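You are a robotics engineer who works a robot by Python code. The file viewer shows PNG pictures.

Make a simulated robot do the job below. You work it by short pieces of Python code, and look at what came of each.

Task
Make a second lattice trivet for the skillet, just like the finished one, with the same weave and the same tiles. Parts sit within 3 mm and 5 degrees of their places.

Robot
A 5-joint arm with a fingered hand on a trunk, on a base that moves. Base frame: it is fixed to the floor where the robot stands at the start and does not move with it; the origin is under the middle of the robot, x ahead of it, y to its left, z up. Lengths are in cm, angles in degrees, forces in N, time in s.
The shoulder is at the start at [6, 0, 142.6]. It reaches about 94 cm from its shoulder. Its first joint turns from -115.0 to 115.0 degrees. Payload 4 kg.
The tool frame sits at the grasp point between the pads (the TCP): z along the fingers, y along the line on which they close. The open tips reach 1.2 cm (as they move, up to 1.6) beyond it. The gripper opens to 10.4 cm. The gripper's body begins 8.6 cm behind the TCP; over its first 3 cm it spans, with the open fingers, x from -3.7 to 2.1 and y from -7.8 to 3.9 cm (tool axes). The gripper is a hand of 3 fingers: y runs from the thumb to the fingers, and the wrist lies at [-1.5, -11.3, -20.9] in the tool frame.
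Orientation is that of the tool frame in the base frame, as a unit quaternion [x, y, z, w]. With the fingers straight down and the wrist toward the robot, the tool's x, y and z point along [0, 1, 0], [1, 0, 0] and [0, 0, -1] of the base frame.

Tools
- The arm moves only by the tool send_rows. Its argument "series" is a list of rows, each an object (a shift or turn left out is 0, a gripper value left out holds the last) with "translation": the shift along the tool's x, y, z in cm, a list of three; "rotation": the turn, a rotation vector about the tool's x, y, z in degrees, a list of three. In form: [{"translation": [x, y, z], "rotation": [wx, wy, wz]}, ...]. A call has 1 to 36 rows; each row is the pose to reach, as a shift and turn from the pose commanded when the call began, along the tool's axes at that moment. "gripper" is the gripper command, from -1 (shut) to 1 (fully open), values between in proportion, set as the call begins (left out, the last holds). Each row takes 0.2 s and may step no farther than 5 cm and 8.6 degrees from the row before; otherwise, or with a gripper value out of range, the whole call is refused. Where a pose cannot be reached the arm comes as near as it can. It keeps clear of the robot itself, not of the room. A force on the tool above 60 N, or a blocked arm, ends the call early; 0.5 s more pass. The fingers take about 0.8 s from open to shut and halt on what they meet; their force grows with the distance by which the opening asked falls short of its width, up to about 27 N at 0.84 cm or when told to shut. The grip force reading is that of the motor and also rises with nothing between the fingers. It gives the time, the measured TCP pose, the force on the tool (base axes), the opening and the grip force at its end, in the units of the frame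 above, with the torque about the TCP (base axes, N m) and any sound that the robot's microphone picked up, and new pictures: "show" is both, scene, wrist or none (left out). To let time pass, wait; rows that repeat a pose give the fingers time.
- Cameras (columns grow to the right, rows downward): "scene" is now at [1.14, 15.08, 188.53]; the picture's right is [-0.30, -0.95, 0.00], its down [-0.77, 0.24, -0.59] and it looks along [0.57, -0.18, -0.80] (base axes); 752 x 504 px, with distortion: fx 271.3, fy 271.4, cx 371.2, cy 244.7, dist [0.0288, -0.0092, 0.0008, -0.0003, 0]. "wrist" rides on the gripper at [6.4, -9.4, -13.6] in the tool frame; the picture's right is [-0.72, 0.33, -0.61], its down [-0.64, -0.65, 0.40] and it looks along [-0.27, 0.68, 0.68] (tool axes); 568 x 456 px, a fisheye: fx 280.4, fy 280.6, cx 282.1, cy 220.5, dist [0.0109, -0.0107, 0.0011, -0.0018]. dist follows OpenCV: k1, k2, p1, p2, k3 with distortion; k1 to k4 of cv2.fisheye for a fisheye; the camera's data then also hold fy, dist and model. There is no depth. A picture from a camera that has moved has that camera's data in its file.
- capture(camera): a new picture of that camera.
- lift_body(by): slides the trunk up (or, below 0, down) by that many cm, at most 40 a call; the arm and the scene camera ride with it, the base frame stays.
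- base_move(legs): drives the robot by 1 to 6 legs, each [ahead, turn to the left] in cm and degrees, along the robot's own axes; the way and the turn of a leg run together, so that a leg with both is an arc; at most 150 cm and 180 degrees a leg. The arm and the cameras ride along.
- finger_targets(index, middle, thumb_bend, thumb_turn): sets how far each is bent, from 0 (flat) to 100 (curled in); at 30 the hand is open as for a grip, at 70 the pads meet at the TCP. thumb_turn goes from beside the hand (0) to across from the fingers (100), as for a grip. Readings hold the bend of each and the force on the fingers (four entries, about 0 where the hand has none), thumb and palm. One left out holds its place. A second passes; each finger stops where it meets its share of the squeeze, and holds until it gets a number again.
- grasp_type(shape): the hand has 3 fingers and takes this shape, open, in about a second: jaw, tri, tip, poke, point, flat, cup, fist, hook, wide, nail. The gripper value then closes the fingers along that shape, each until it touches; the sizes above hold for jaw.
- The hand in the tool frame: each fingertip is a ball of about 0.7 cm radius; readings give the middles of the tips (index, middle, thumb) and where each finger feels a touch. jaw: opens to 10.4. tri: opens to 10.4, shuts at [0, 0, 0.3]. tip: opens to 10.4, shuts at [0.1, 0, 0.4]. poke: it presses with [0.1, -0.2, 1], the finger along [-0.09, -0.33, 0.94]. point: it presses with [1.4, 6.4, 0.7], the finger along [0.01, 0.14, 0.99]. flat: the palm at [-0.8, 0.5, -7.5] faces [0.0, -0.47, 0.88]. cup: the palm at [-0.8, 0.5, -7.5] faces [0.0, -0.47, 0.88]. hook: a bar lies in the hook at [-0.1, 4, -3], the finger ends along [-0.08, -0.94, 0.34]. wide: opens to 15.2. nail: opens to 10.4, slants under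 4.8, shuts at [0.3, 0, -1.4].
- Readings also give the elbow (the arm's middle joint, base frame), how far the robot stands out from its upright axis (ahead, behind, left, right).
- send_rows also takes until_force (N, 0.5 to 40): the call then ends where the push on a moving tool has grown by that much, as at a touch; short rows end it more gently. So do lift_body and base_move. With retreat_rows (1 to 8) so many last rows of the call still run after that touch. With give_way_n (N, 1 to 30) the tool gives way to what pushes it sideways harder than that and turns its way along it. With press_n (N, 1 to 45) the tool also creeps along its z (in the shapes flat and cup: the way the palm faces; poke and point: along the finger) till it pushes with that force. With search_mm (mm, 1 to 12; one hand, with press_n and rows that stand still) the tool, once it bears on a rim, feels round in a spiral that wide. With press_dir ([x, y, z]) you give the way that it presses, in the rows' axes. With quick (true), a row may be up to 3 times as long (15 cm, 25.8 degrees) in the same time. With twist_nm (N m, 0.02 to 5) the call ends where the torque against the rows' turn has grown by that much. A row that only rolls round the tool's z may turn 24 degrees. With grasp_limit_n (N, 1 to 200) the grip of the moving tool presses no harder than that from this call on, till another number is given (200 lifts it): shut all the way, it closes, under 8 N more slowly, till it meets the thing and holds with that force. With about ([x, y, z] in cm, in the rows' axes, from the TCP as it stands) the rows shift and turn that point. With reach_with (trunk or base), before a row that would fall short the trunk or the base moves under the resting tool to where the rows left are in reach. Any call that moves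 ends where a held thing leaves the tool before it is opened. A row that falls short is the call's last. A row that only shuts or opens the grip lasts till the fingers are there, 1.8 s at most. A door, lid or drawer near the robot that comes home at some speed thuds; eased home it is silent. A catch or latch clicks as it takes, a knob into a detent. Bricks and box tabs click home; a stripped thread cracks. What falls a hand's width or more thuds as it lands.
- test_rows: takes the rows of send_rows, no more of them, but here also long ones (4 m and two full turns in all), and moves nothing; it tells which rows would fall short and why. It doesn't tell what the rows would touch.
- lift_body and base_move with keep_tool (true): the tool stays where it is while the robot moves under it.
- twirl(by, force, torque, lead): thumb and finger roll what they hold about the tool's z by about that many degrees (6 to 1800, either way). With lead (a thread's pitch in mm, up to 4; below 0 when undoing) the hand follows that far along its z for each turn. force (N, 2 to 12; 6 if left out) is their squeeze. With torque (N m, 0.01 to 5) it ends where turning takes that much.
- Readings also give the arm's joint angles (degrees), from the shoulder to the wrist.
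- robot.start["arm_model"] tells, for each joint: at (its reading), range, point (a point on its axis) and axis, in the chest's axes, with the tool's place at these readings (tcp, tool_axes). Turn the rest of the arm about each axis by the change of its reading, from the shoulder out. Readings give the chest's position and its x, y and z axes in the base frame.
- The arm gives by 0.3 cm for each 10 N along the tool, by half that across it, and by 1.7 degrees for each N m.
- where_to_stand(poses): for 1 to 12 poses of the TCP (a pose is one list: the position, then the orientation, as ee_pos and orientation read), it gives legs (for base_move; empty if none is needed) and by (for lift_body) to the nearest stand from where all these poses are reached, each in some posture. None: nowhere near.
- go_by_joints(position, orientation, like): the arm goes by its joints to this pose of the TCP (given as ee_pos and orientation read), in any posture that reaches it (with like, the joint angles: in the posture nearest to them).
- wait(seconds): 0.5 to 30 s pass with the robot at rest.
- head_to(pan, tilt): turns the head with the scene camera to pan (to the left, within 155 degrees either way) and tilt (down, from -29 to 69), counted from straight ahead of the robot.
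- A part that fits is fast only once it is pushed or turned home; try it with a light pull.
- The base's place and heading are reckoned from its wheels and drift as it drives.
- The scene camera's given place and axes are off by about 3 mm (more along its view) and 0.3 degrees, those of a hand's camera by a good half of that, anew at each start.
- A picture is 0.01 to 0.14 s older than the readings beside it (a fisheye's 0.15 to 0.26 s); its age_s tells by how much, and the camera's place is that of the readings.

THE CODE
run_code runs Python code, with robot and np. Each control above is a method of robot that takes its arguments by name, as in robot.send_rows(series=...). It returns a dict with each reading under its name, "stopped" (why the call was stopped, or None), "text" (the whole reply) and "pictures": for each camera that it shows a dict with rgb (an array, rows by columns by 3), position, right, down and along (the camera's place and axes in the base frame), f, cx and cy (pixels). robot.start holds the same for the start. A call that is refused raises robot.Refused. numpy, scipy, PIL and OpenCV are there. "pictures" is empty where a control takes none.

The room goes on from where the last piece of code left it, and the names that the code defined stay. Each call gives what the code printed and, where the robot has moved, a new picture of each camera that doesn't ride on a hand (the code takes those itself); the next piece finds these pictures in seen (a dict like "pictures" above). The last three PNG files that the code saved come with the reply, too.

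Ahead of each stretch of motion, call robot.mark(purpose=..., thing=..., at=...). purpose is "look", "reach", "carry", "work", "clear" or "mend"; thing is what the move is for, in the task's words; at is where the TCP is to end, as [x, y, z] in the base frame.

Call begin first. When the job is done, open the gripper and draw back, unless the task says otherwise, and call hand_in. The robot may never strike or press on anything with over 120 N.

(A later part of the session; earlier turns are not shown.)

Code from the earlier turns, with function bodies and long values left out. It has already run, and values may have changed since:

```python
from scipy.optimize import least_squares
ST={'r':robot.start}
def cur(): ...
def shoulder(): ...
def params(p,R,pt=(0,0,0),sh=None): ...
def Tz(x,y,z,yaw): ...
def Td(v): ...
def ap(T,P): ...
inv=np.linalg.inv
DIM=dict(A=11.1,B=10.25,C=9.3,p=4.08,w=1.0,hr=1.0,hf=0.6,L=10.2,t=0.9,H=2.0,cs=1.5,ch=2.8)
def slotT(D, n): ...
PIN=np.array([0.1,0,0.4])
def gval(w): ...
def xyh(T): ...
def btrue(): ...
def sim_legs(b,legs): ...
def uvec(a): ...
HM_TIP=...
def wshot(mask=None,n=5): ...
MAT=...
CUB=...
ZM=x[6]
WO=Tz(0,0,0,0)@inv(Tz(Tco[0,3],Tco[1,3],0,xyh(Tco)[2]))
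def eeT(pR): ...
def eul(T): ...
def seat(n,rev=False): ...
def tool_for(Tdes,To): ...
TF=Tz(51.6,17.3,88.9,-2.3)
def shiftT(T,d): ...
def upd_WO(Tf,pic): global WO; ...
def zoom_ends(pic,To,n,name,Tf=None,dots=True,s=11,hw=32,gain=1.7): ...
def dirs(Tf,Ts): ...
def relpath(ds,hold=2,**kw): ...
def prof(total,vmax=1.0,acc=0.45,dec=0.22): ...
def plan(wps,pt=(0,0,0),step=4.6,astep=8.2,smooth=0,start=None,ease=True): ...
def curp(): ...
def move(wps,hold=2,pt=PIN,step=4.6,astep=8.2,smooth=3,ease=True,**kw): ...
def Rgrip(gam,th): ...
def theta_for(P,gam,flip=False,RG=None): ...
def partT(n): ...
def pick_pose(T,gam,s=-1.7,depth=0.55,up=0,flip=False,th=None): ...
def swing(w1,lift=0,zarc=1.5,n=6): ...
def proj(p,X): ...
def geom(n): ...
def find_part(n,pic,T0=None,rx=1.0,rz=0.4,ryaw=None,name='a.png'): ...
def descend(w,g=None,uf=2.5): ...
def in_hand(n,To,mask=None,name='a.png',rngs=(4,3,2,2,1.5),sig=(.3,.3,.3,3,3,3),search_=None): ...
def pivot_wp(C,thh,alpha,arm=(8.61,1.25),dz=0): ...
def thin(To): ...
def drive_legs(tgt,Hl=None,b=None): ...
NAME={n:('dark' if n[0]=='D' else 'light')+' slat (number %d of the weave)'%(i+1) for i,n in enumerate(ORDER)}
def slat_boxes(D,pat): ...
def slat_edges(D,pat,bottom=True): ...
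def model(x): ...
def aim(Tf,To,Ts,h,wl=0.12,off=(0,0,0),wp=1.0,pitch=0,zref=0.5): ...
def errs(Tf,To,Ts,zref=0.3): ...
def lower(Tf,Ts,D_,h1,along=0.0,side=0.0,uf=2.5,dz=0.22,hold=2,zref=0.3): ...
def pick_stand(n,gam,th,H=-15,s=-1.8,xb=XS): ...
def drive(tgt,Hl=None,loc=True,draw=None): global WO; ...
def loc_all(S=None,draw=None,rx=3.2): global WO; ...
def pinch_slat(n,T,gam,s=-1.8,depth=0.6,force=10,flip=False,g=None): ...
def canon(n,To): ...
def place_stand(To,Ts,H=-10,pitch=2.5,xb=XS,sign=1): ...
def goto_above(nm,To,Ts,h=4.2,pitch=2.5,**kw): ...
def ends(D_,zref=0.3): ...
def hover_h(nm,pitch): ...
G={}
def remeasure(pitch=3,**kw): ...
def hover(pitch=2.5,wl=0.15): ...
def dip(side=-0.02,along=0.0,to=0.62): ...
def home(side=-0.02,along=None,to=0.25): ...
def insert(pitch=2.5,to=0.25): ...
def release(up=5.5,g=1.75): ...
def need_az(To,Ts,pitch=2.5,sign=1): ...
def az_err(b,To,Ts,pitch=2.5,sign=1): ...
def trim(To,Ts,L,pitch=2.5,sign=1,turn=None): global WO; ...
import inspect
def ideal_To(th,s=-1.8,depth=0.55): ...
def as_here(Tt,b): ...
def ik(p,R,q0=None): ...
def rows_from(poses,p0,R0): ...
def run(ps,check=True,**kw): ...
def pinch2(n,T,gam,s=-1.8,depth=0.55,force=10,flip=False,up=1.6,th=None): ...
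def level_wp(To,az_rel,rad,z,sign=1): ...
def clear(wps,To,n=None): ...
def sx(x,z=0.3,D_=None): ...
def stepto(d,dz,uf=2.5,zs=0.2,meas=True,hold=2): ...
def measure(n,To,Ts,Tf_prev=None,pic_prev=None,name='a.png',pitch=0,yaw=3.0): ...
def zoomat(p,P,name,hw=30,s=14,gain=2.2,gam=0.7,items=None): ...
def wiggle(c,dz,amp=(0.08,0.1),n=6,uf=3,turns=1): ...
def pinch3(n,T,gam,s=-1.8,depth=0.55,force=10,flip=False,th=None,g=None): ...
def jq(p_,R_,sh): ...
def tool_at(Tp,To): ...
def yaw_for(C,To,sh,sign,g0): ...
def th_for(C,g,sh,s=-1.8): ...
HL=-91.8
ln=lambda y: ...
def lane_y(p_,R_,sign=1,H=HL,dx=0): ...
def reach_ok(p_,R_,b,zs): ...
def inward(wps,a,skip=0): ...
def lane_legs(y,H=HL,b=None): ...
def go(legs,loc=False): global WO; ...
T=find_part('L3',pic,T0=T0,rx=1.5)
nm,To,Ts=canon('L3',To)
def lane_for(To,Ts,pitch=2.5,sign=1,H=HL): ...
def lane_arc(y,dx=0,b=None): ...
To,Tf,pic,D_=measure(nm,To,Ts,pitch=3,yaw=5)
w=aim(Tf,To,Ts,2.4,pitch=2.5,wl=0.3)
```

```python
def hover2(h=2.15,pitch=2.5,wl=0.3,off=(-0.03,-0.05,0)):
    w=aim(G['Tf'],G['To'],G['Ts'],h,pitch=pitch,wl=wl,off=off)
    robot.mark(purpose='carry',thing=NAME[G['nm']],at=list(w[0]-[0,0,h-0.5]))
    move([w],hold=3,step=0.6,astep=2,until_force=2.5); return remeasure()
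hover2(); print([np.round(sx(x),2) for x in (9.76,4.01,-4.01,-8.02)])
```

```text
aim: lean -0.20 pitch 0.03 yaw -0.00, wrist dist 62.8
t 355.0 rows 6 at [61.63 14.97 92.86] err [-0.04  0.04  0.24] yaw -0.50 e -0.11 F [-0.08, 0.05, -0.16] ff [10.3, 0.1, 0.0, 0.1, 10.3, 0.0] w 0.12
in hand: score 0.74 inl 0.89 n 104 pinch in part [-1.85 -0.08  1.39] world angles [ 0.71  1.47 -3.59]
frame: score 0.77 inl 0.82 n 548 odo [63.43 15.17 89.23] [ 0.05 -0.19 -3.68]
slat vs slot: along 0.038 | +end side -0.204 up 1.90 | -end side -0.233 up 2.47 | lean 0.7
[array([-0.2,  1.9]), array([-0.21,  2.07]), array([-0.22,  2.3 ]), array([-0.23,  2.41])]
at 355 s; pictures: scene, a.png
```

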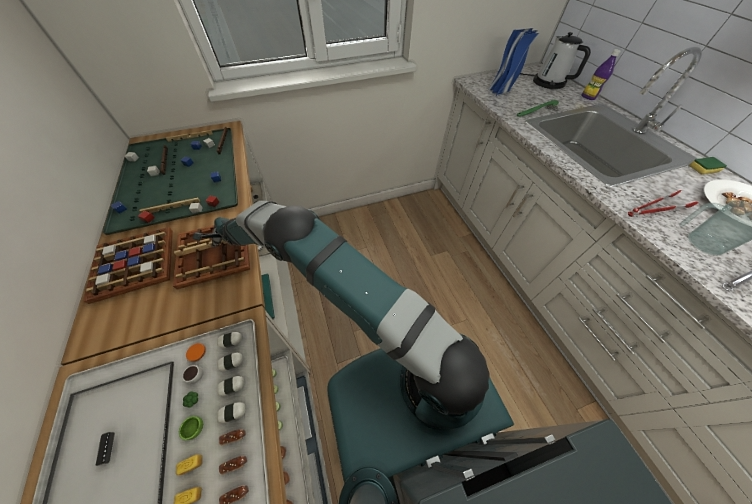

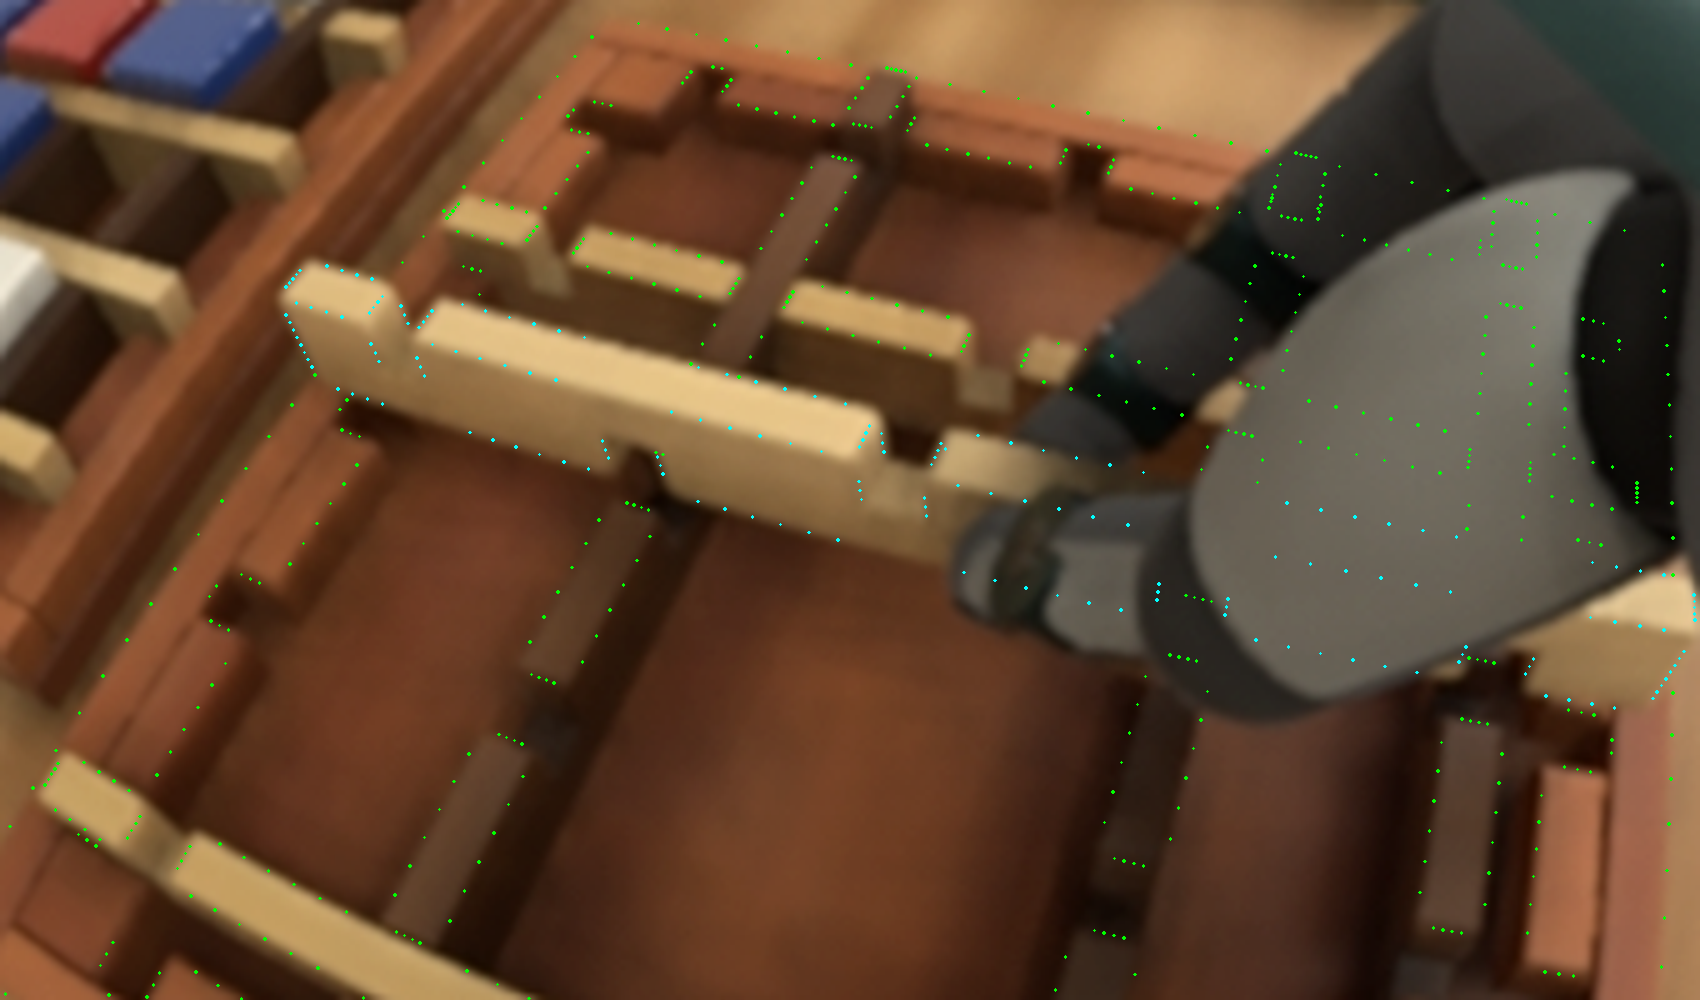

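```python
def sink(c,dz1,dz2,amp=(0.06,0.08),n=6,uf=3,turns=1):
    Rs=dirs(G['Tf'],G['Ts']); k=int(np.ceil(dz1/0.25)); pts=[[c[0]*min(1,(i+1)/k),c[1]*min(1,(i+1)/k),-dz1*i/k] for i in range(1,k+1)]
    for i in range(1,n+1):
        a=2*np.pi*turns*(i-1)/(n-1); q=0 if i==n else 1
        pts.append([c[0]-q*amp[0]*np.cos(a),c[1]-q*amp[1]*np.sin(a),-dz1-dz2*i/n])
    r=relpath([Rs@np.array(v) for v in pts],until_force=uf,hold=2); remeasure(); print([np.round(sx(x),2) for x in (9.76,4.01,-4.01,-8.02)]); return r
sink((-0.06,0.16),0.7,0.65,n=7);
```

```text
t 357.6 moved [-0.04  0.05 -1.47] z 91.39 F [-0.23, -0.51, 0.28] ff [10.2, 0.0, 0.1, 0.1, 10.3, 0.0] w 0.12
in hand: score 0.69 inl 0.93 n 108 pinch in part [-1.84 -0.06  1.41] world angles [ 0.11  1.41 -3.39]
frame: score 0.78 inl 0.83 n 558 odo [63.35 15.04 89.17] [ 0.05 -0.23 -3.72]
slat vs slot: along 0.055 | +end side -0.015 up 0.49 | -end side -0.132 up 1.04 | lean -0.0
[array([-0.02,  0.49]), array([-0.05,  0.66]), array([-0.1 ,  0.88]), array([-0.12,  1.  ])]
at 358 s; pictures: scene, a.png
```

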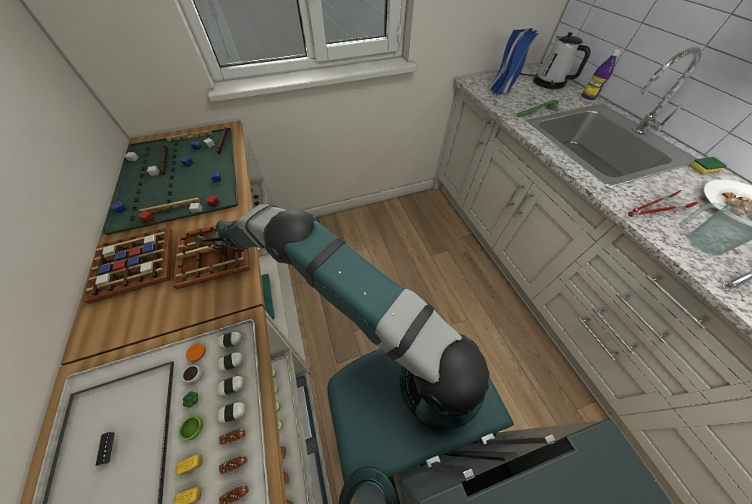

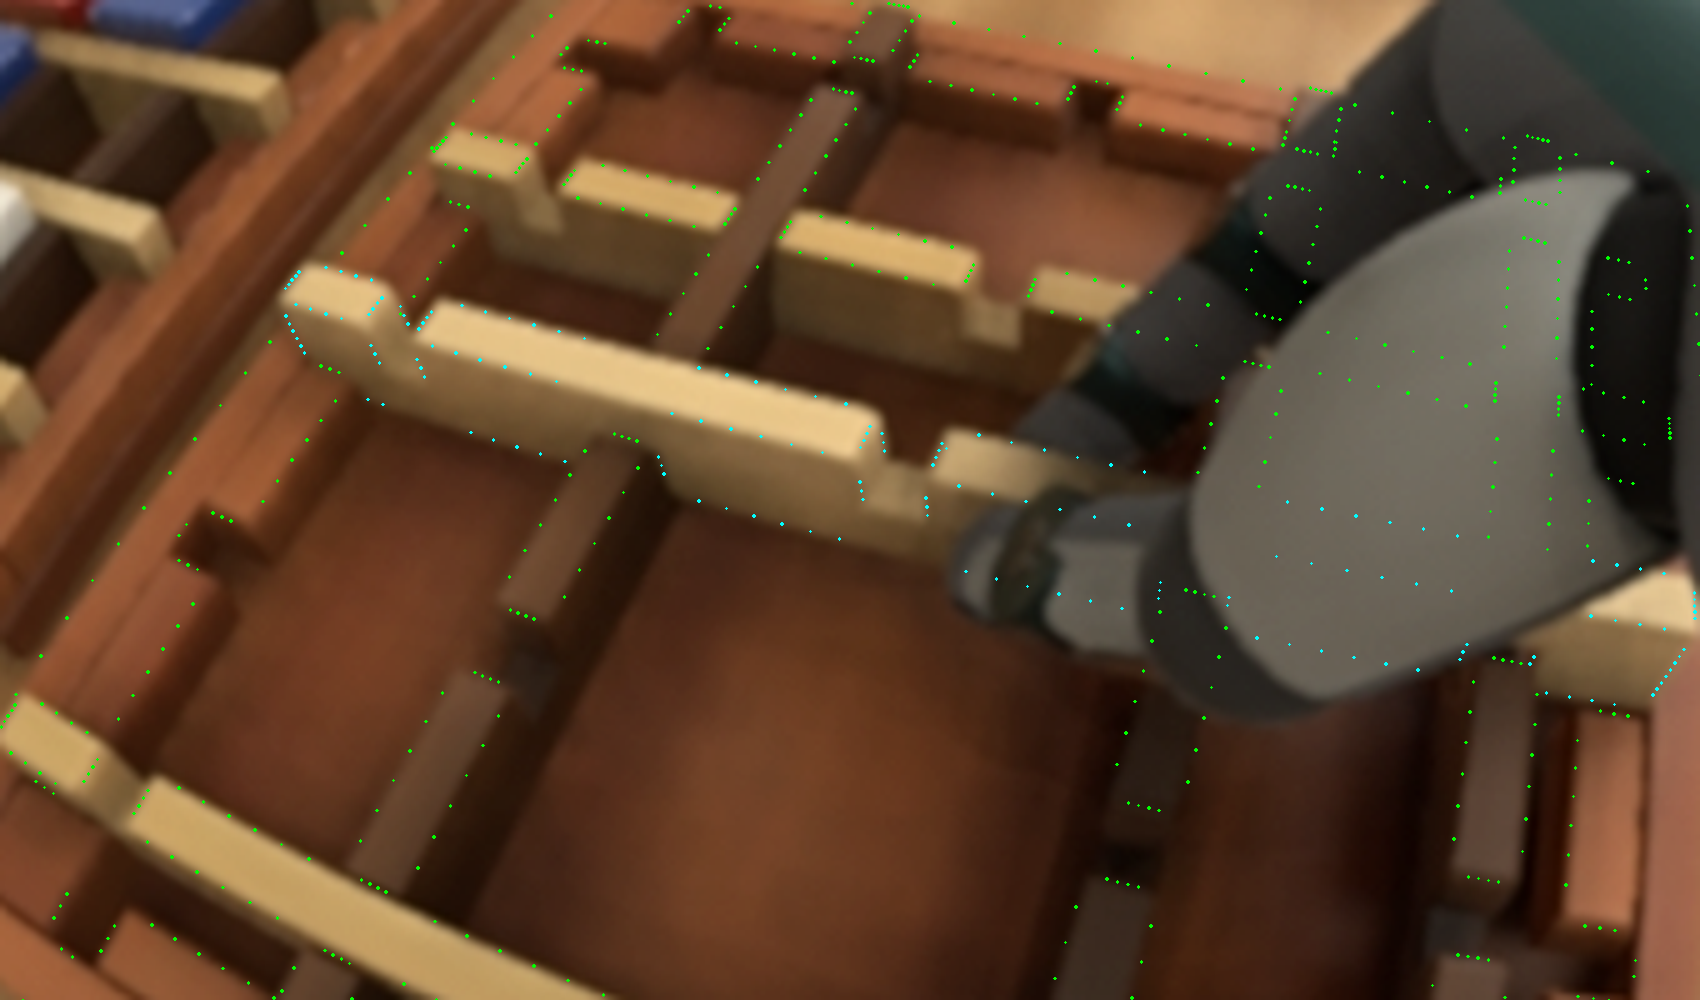

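```python
wiggle((-0.03,0.06),0.4,amp=(0.04,0.05),n=5);
e_=ends(G['D'])
if max(e_[1],e_[3])<0.85: release(g=1.5)
```

```text
STOPPED stopped in row 5: the force on the tool changed by as much as was asked; the commanded pose now lies on the row's line, as far along as the tool got
t 359.2 moved [-0.06  0.12 -0.21] z 91.18 F [1.3, -2.6, 1.3] ff [11.5, 0.0, 0.0, 0.0, 9.1, 0.0] w 0.13
in hand: score 0.68 inl 0.91 n 103 pinch in part [-1.85 -0.02  1.36] world angles [-1.23  1.67 -3.6 ]
frame: score 0.78 inl 0.80 n 562 odo [63.34 15.04 89.16] [-0.05 -0.2  -3.66]
slat vs slot: along -0.001 | +end side -0.020 up 0.29 | -end side -0.056 up 0.91 | lean -1.4
[array([-0.02,  0.29]), array([-0.03,  0.47]), array([-0.05,  0.72]), array([-0.05,  0.85])]
at 359 s; pictures: scene, a.png
```

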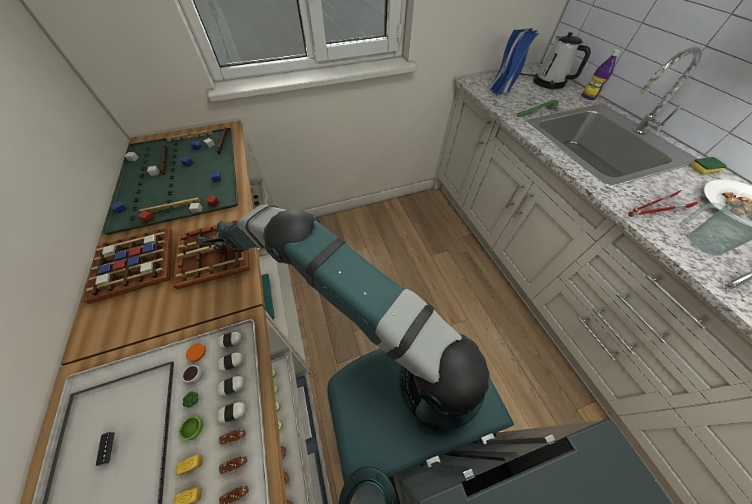

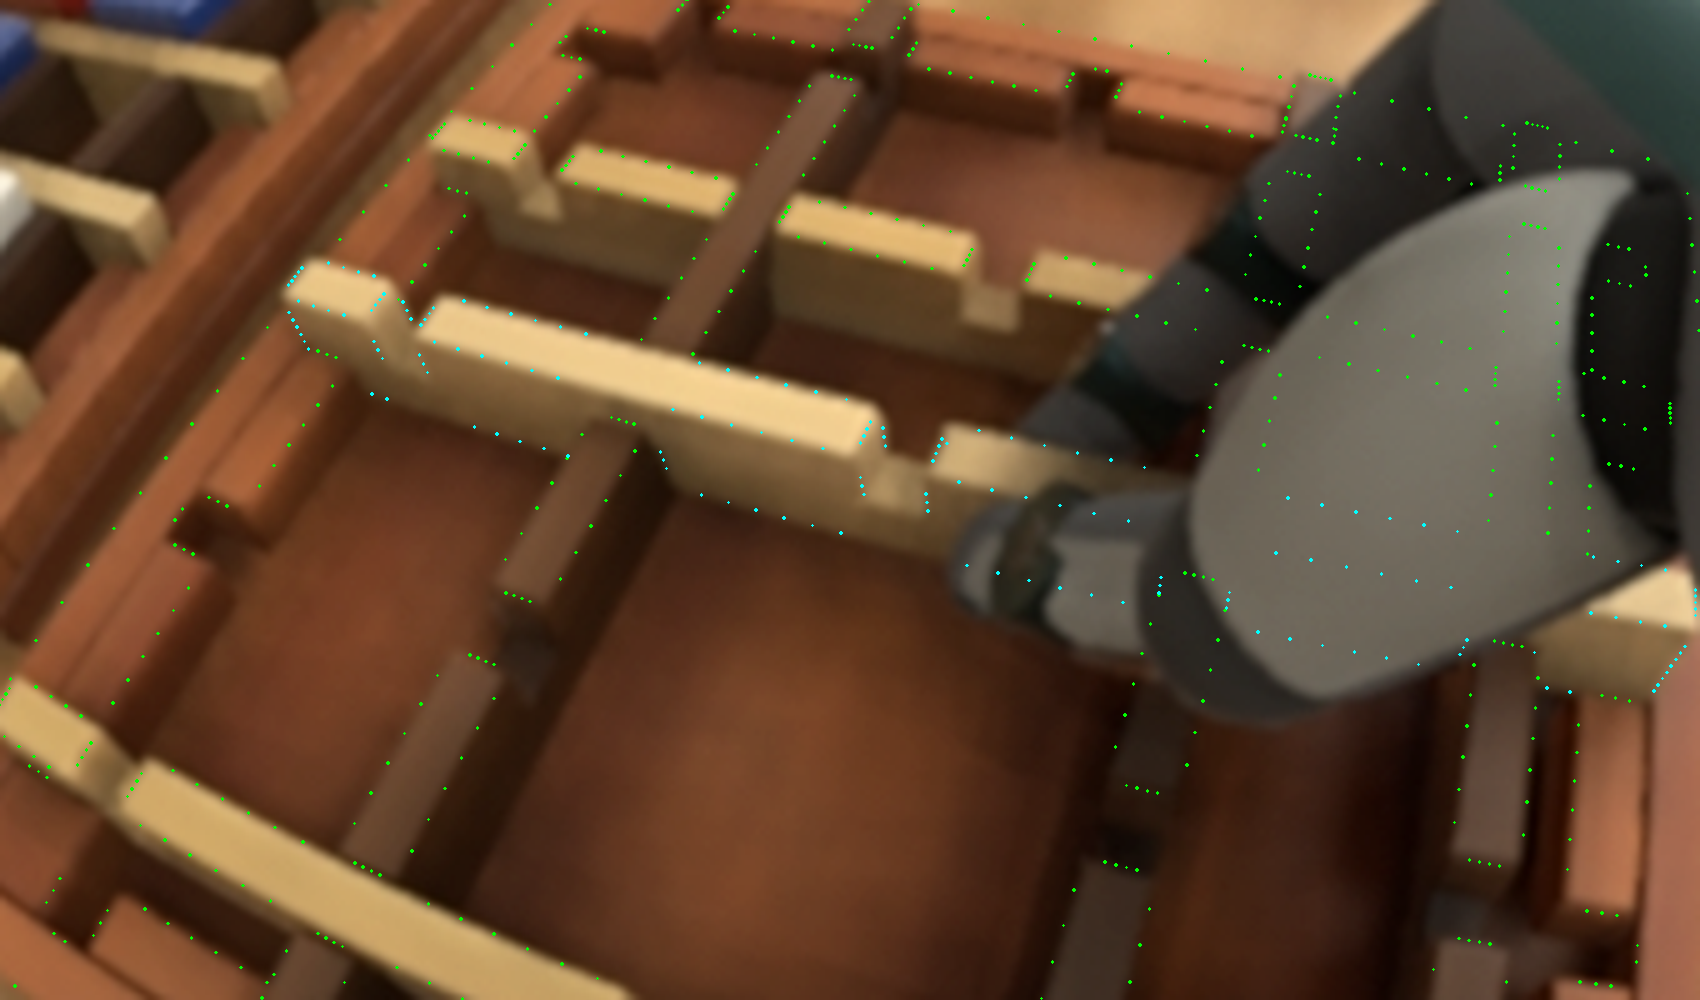

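```python
stepto([0.03,-0.07],0.25,uf=3,zs=0.13); print([np.round(sx(x),2) for x in (9.76,4.01,-4.01,-8.02)])
e_=ends(G['D'])
if max(e_[1],e_[3])<0.85: release(g=1.5)
```

```text
t 360.5 moved [ 0.01 -0.01 -0.19] z 90.99 F [0.51, -2.66, 1.61] ff [11.5, 0.0, 0.0, 0.1, 9.0, 0.0] w 0.36
in hand: score 0.66 inl 0.89 n 95 pinch in part [-1.86  0.02  1.26] world angles [-2.84  2.31 -3.73]
frame: score 0.78 inl 0.84 n 565 odo [63.35 14.99 89.18] [-0.02 -0.27 -3.74]
slat vs slot: along -0.008 | +end side -0.051 up 0.04 | -end side -0.057 up 0.91 | lean -3.1
[array([-0.05,  0.04]), array([-0.05,  0.3 ]), array([-0.06,  0.66]), array([-0.06,  0.84])]
at 361 s; pictures: scene, a.png
```

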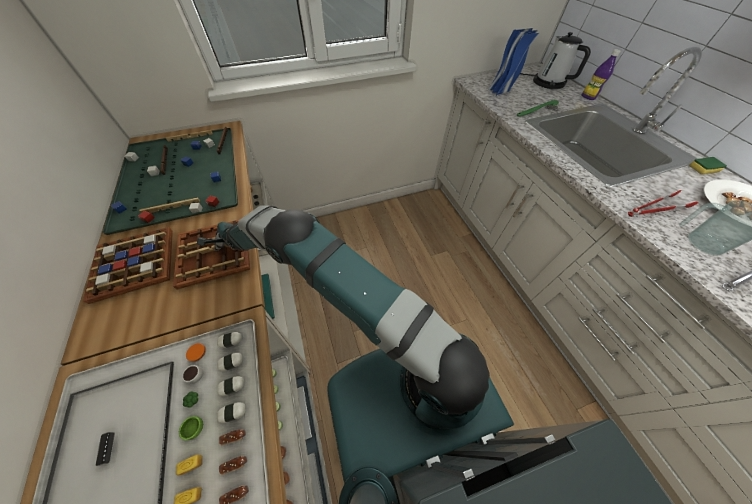

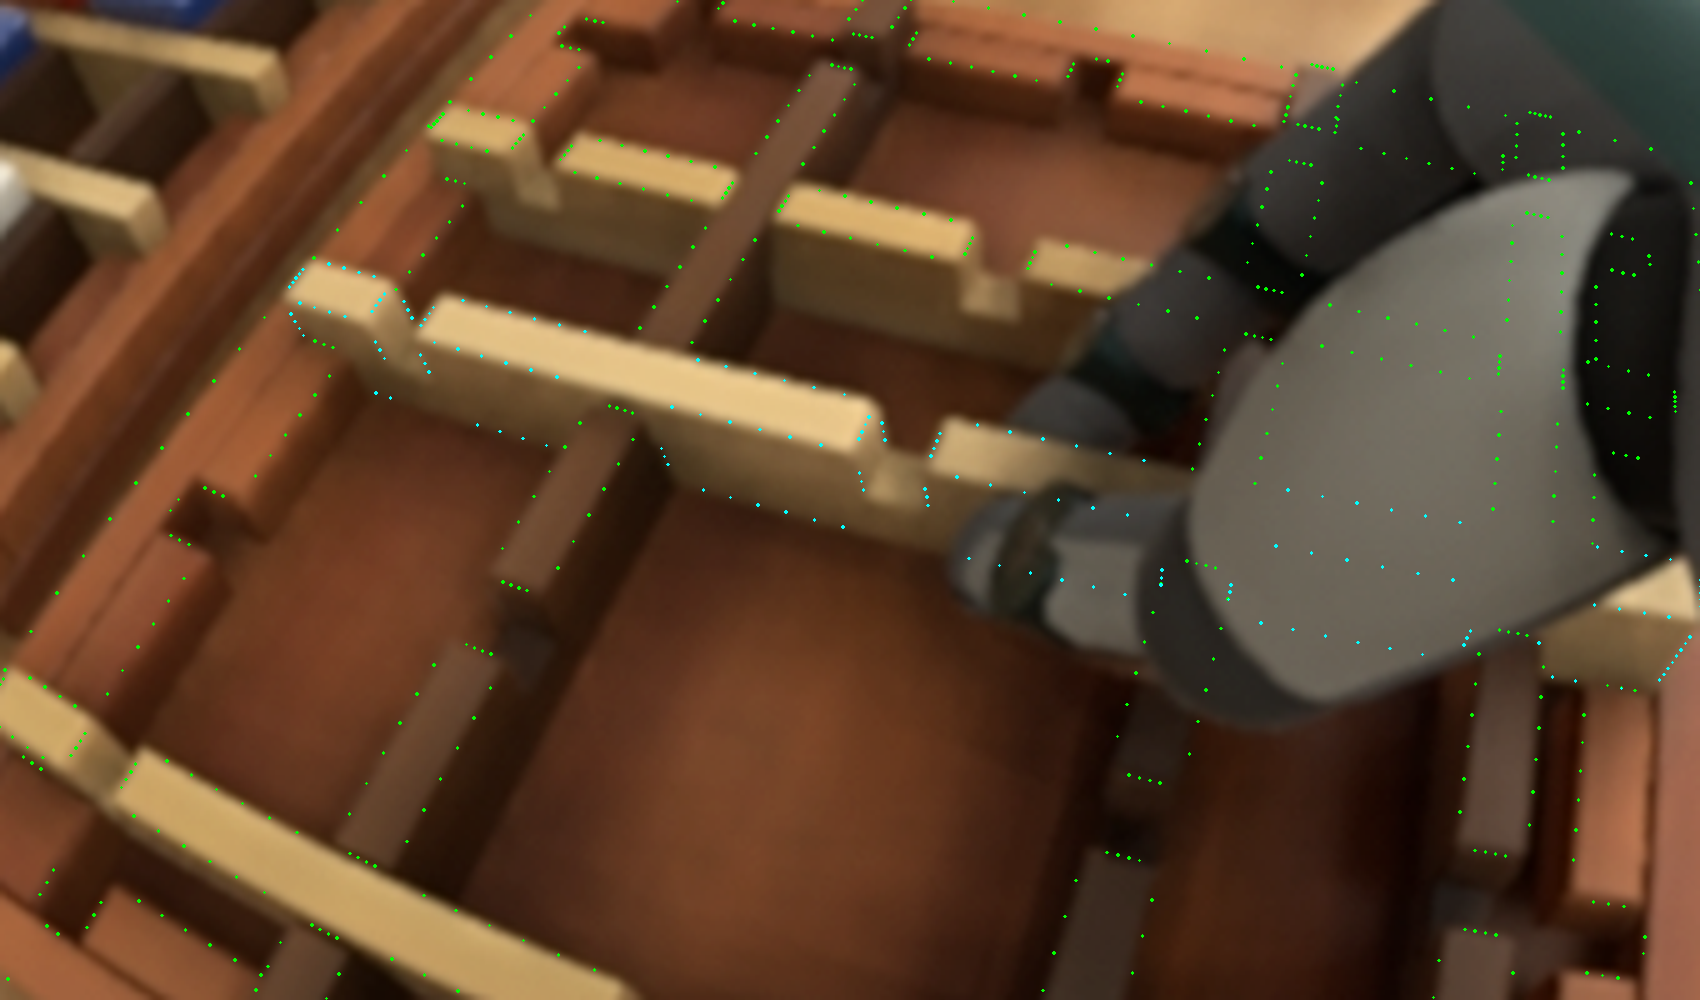

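```python
Rs=dirs(G['Tf'],G['Ts']); r=relpath([Rs@np.array(v) for v in [(0.02,-0.09,0),(0.03,-0.17,0),(0.03,-0.17,-0.1)]],hold=3); remeasure(); print([np.round(sx(x),2) for x in (9.76,4.01,-4.01,-8.02)])
```

```text
t 361.8 moved [ 0.   -0.17 -0.03] z 90.96 F [0.05, 1.15, 0.12] ff [9.1, 0.1, 0.0, 0.0, 10.5, 0.0] w 0.38
in hand: score 0.62 inl 0.89 n 100 pinch in part [-1.85 -0.07  1.26] world angles [-1.38  1.32 -3.56]
frame: score 0.78 inl 0.78 n 564 odo [63.33 15.01 89.27] [-0.06 -0.17 -3.76]
slat vs slot: along 0.045 | +end side -0.081 up 0.13 | -end side -0.173 up 0.61 | lean -1.0
[array([-0.08,  0.13]), array([-0.11,  0.27]), array([-0.15,  0.47]), array([-0.17,  0.56])]
at 362 s; pictures: scene, a.png
```

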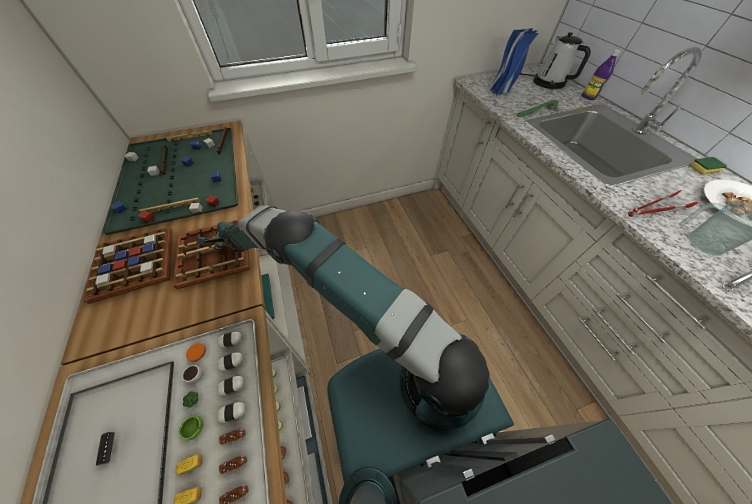

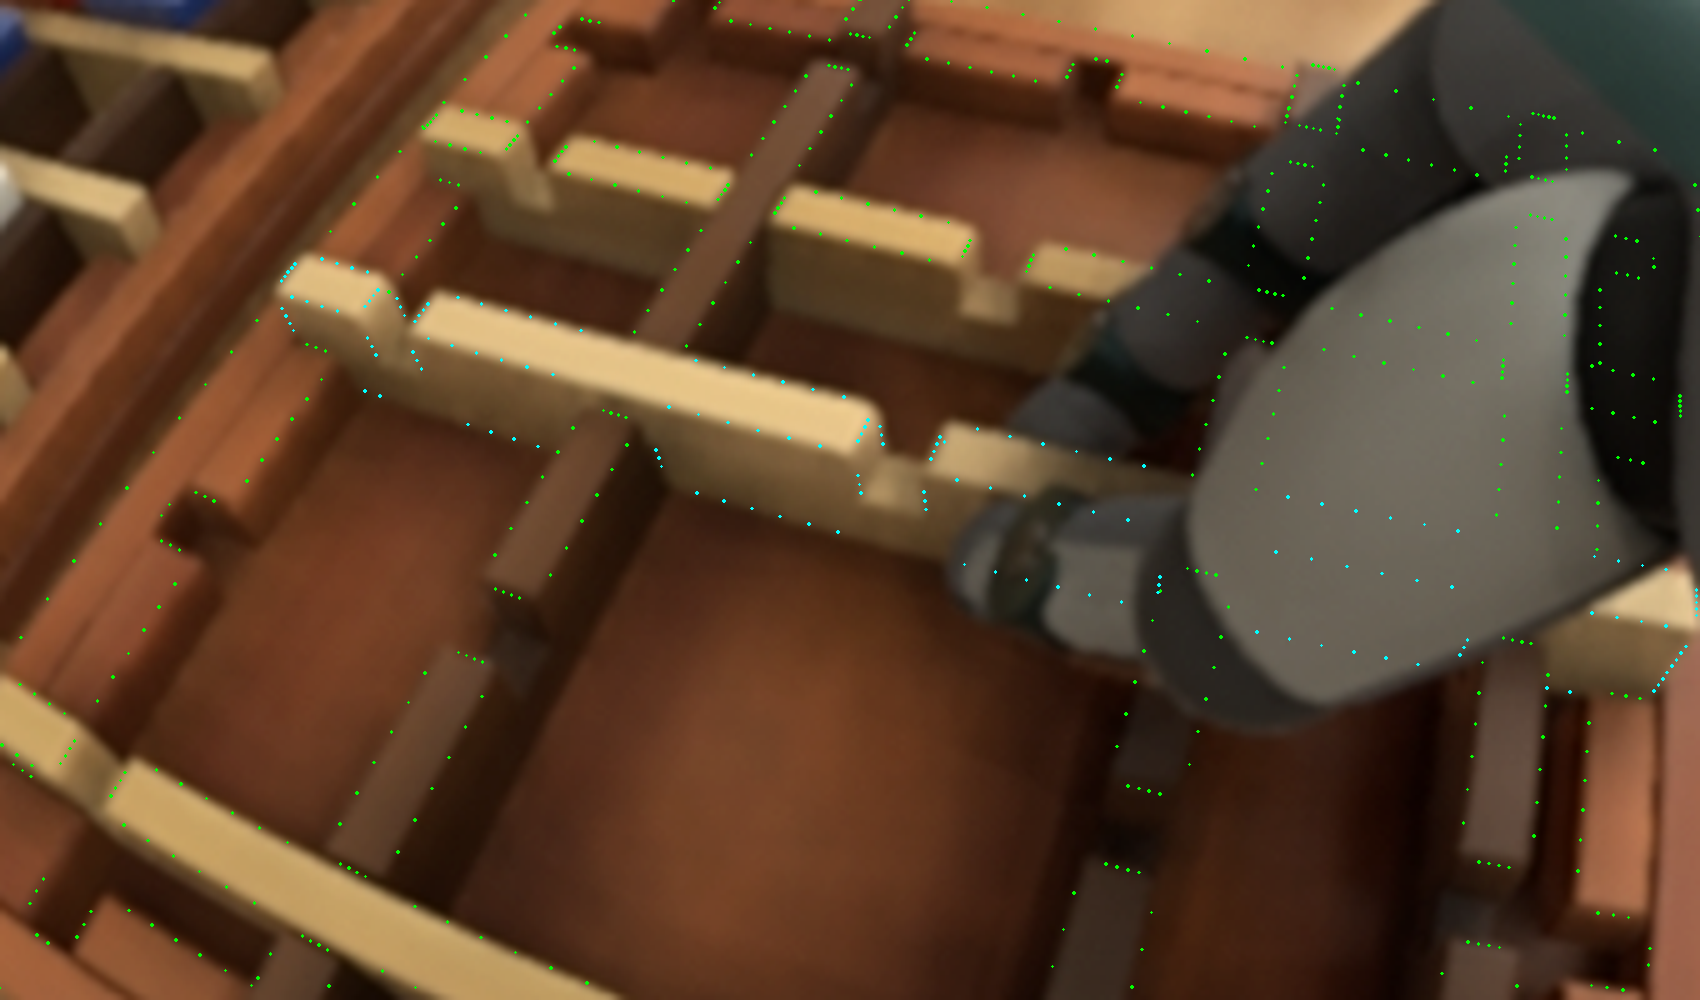

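```python
release(g=1.5)
```

```text
base true [  5.86  89.34 -93.94] frame z 89.27
t 363.3 None w 1.26 gf 0.1 ff [0.0, 0.1, 0.0, 0.0, 0.0, 0.0] tips [[0.12, 1.41, 0.37], [-0.87, -0.4, -4.82], [0.01, -1.53, 0.34]] F [-0.09, 0.41, 0.2]
t 364.5 rows 4 at [61.76 15.13 96.52] err [0.22 0.17 0.06] yaw 0.10 e -0.00 F [0.7, -0.3, -0.4] ff [0.1, 0.0, 0.1, 0.0, 0.0, 0.0] w 1.26
frame: score 0.79 inl 0.83 n 582 odo [63.44 15.17 89.51] [-0.05 -0.01 -3.77]
base true [  5.72  89.17 -93.93] frame z 89.51
seated inl 0.90 slat vs slot: along 0.032 | +end side -0.098 up -0.01 | -end side -0.030 up 0.06 | lean -0.3
at 365 s; pictures: scene, c.png
```

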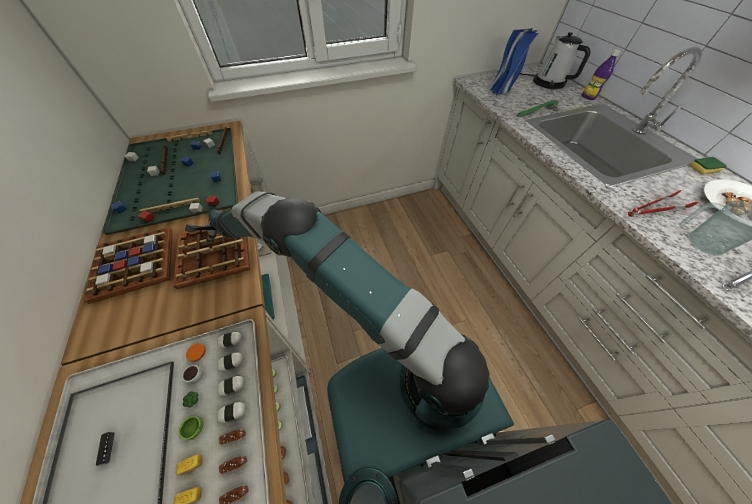

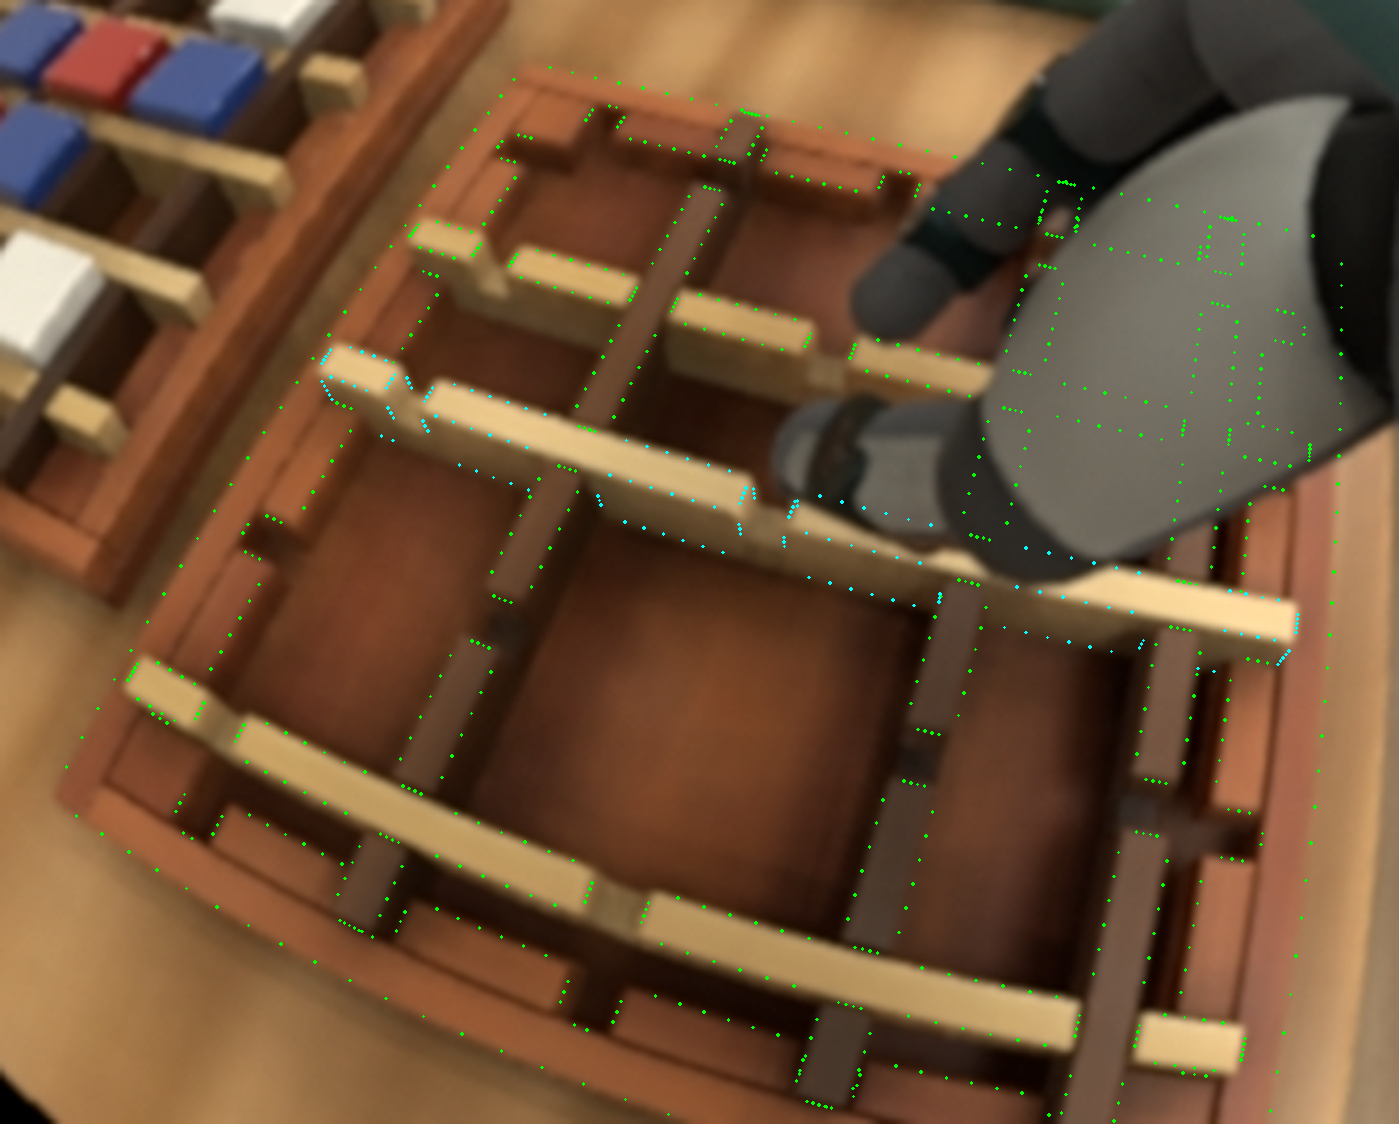

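```python
for th in (0,-2,-4):
    Tq=Tz(*MAT['D5'][:2],ZM,MAT['D5'][2]+180); p_,R_=tool_at(Tq,ideal_To(th,s=-1.9)); b=np.r_[lane_y(p_,R_),HL]; print(th,b,np.round(jq(p_,R_,np.r_[b[:2]+6*uvec(HL)[:2],119.8])))
    lane_for(ideal_To(th+1,s=-1.9),slotT(DIM,'D5')@Tz(0,0,0,180))
print(ST['r']['stands out'])
```

```text
0 [  1.74 -37.38 -91.8 ] [57. 84.  0. -4.  0. 56.]
lane stand [  3.73  26.76 -91.8 ] [ 45. 113. -13.  -7.  -2.  44.]
-2 [  1.84 -34.25 -91.8 ] [57. 83.  0. -6. -3. 56.]
lane stand [  3.81  29.39 -91.8 ] [ 45. 112. -13. -10.  -5.  44.]
-4 [  1.94 -31.13 -91.8 ] [57. 83.  0. -9. -6. 56.]
lane stand [  3.89  32.01 -91.8 ] [ 45. 112. -13. -12.  -9.  45.]
[73.0, 28.6, 50.1, 32.6]
at 365 s; pictures: none, as the robot has not moved
```

```python
b=np.array([ln(-34.5)-1.0,-34.5,-91.0]); sh=np.r_[b[:2]+6*uvec(b[2])[:2],119.8]
Tq=Tz(*MAT['D5'][:2],ZM,MAT['D5'][2]+180); th=th_for(Tq[:3,3],xyh(Tq)[2],sh,s=-1.9); print(th)
Tt=as_here(Tz(0,0,7,0)@Tq@inv(ideal_To(th,s=-1.9)),b); w=params(Tt[:3,3],Tt[:3,:3],PIN)[:3]; print(ap(WO,w[0]),w)
robot.mark(purpose='reach',thing=NAME['D5'],at=list(ap(inv(WO),[69.5,-46.3,96.8])))
move(swing(w,zarc=1.5,n=4),hold=0,gripper=gval(1.75))
go(lane_arc(-34.5,-1.0),loc=True)
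pic=wshot(HM_TIP); T=find_part('D5',pic,rx=1.5); w=pick_pose(T,0,s=-1.9,up=2)
```

```text
-1.7769615822366849
[73.72 73.91 96.77] (array([87.01, 71.19, 96.77]), np.float64(-7.68375469266536), np.float64(39.13228310276455))
t 368.6 rows 18 at [87.09 70.99 96.44] err [ 0.08 -0.2  -0.33] yaw 0.03 e 0.07 F [0.7, -0.1, 0.1] ff [0.0, 0.0, 0.0, 0.0, 0.0, 0.1] w 1.43
arc [123.77   3.32] [  0.83 -34.5  -90.61]
legs [[123.8, 3.3]] stopped None plan [  0.83 -34.5  -90.61] odo [  1.87 -34.27 -89.83]
loc score 0.09 inl 0.59 base true [  3.01 -31.48 -92.22]
D5 score 0.63 inl 0.96 n 165 [ 78.66 -47.95  88.39] [  0.26   0.13 -93.2 ] moved [ 1.02 -0.47  0.03]
theta -1.9 (free -1.9) lean 0.0 wrist dist 55.4 [ 78.55 -49.85  89.8 ]
at 375 s; pictures: scene, a.png
```

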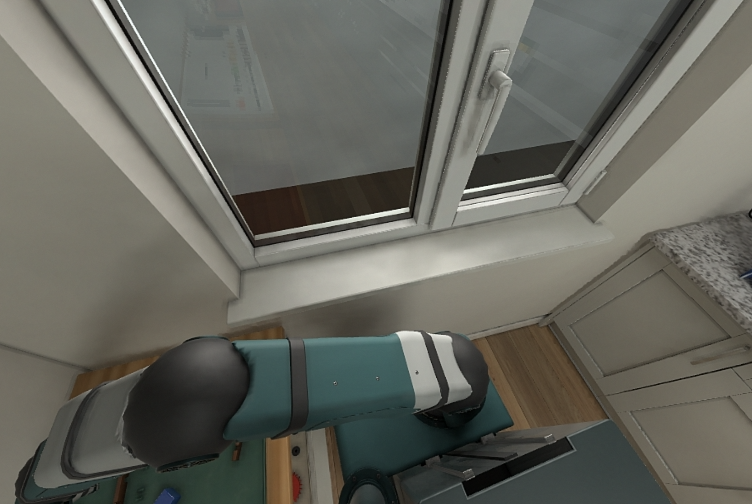

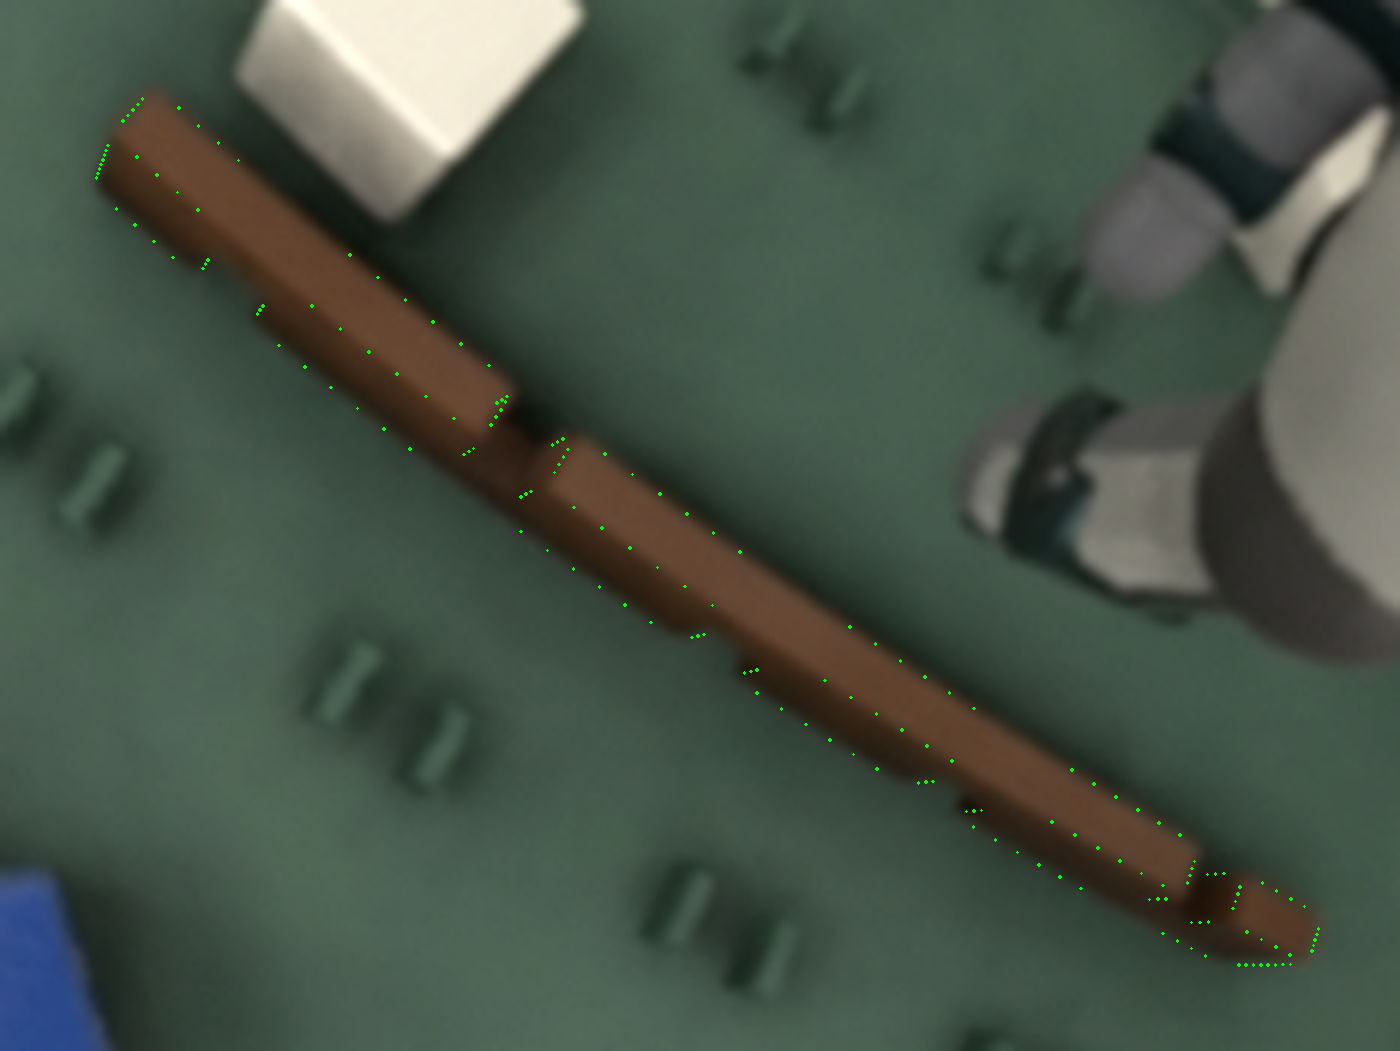

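```python
def WO_from(n,T):
    global WO
    v={**MAT,**CUB}[n]; u=xyh(T); WO=Tz(v[0],v[1],0,v[2])@inv(Tz(u[0],u[1],0,u[2])); print('base true',btrue())
_loc_all=loc_all
src=inspect.getsource(_loc_all).replace("x[3]=0; WO=f(x);","x[3]=0; WO=f(x) if s.max()>0.2 else WO;"); exec(src)
WO_from('D5',T)
To=pinch3('D5',T,0,s=-1.9,depth=0.55,g=gval(1.95))
robot.mark(purpose='carry',thing=NAME['D5'],at=list(ap(inv(WO),[59.5,15.1,95])))
nm,To,Ts=canon('D5',To)
w=level_wp(To,82,59,97); move(swing(w,lift=4.5,zarc=0.5,n=3),hold=3)
To,pic=in_hand(nm,To,search_=(5,7)); print(nm,thin(To),eul(inv(ideal_To(-1.9))@To)); b=lane_for(To,Ts)
```

```text
base true [  2.79 -34.4  -88.82]
theta -1.9 (free -1.9) lean 0.0 wrist dist 55.6 [ 78.55 -49.85  89.8 ]
t 379.1 rows 16 at [ 78.55 -49.69  89.71] err [-0.    0.17 -0.09] yaw 0.22 e -0.13 F [-0.26, -0.42, 0.07] ff [0.0, 0.0, 0.0, 0.1, 0.0, 0.0] w 1.72
in hand: score 0.60 inl 0.90 n 105 pinch in part [ 1.67 -0.06  1.44] world angles [  0.41   0.36 -93.06]
t 380.4 None w 0.31 gf 10.4 ff [9.1, 0.0, 0.0, 0.0, 9.1, 0.0] tips [[0.21, 0.69, 0.43], [-0.82, -0.28, -5.03], [-0.02, -1.15, 0.35]] F [0.18, 0.04, -0.16]
wrist dist 47.1 az -10.6
t 382.8 rows 7 at [ 70.4  -50.73  97.08] err [0.07 0.05 0.08] yaw -0.20 e 0.12 F [-0.03, -0.04, -0.49] ff [10.1, 0.0, 0.0, 0.0, 9.9, 0.1] w 0.11
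in hand: score 0.61 inl 0.90 n 102 pinch in part [-1.72 -0.16  1.39] world angles [ 0.99  0.86 89.17]
D5r -1.5850289811351022 [0.54 0.52 4.01]
lane stand [  3.95  33.94 -91.8 ] [ 46. 111. -13. -14.  -6.  45.]
at 383 s; pictures: scene, b.png, a.png
```

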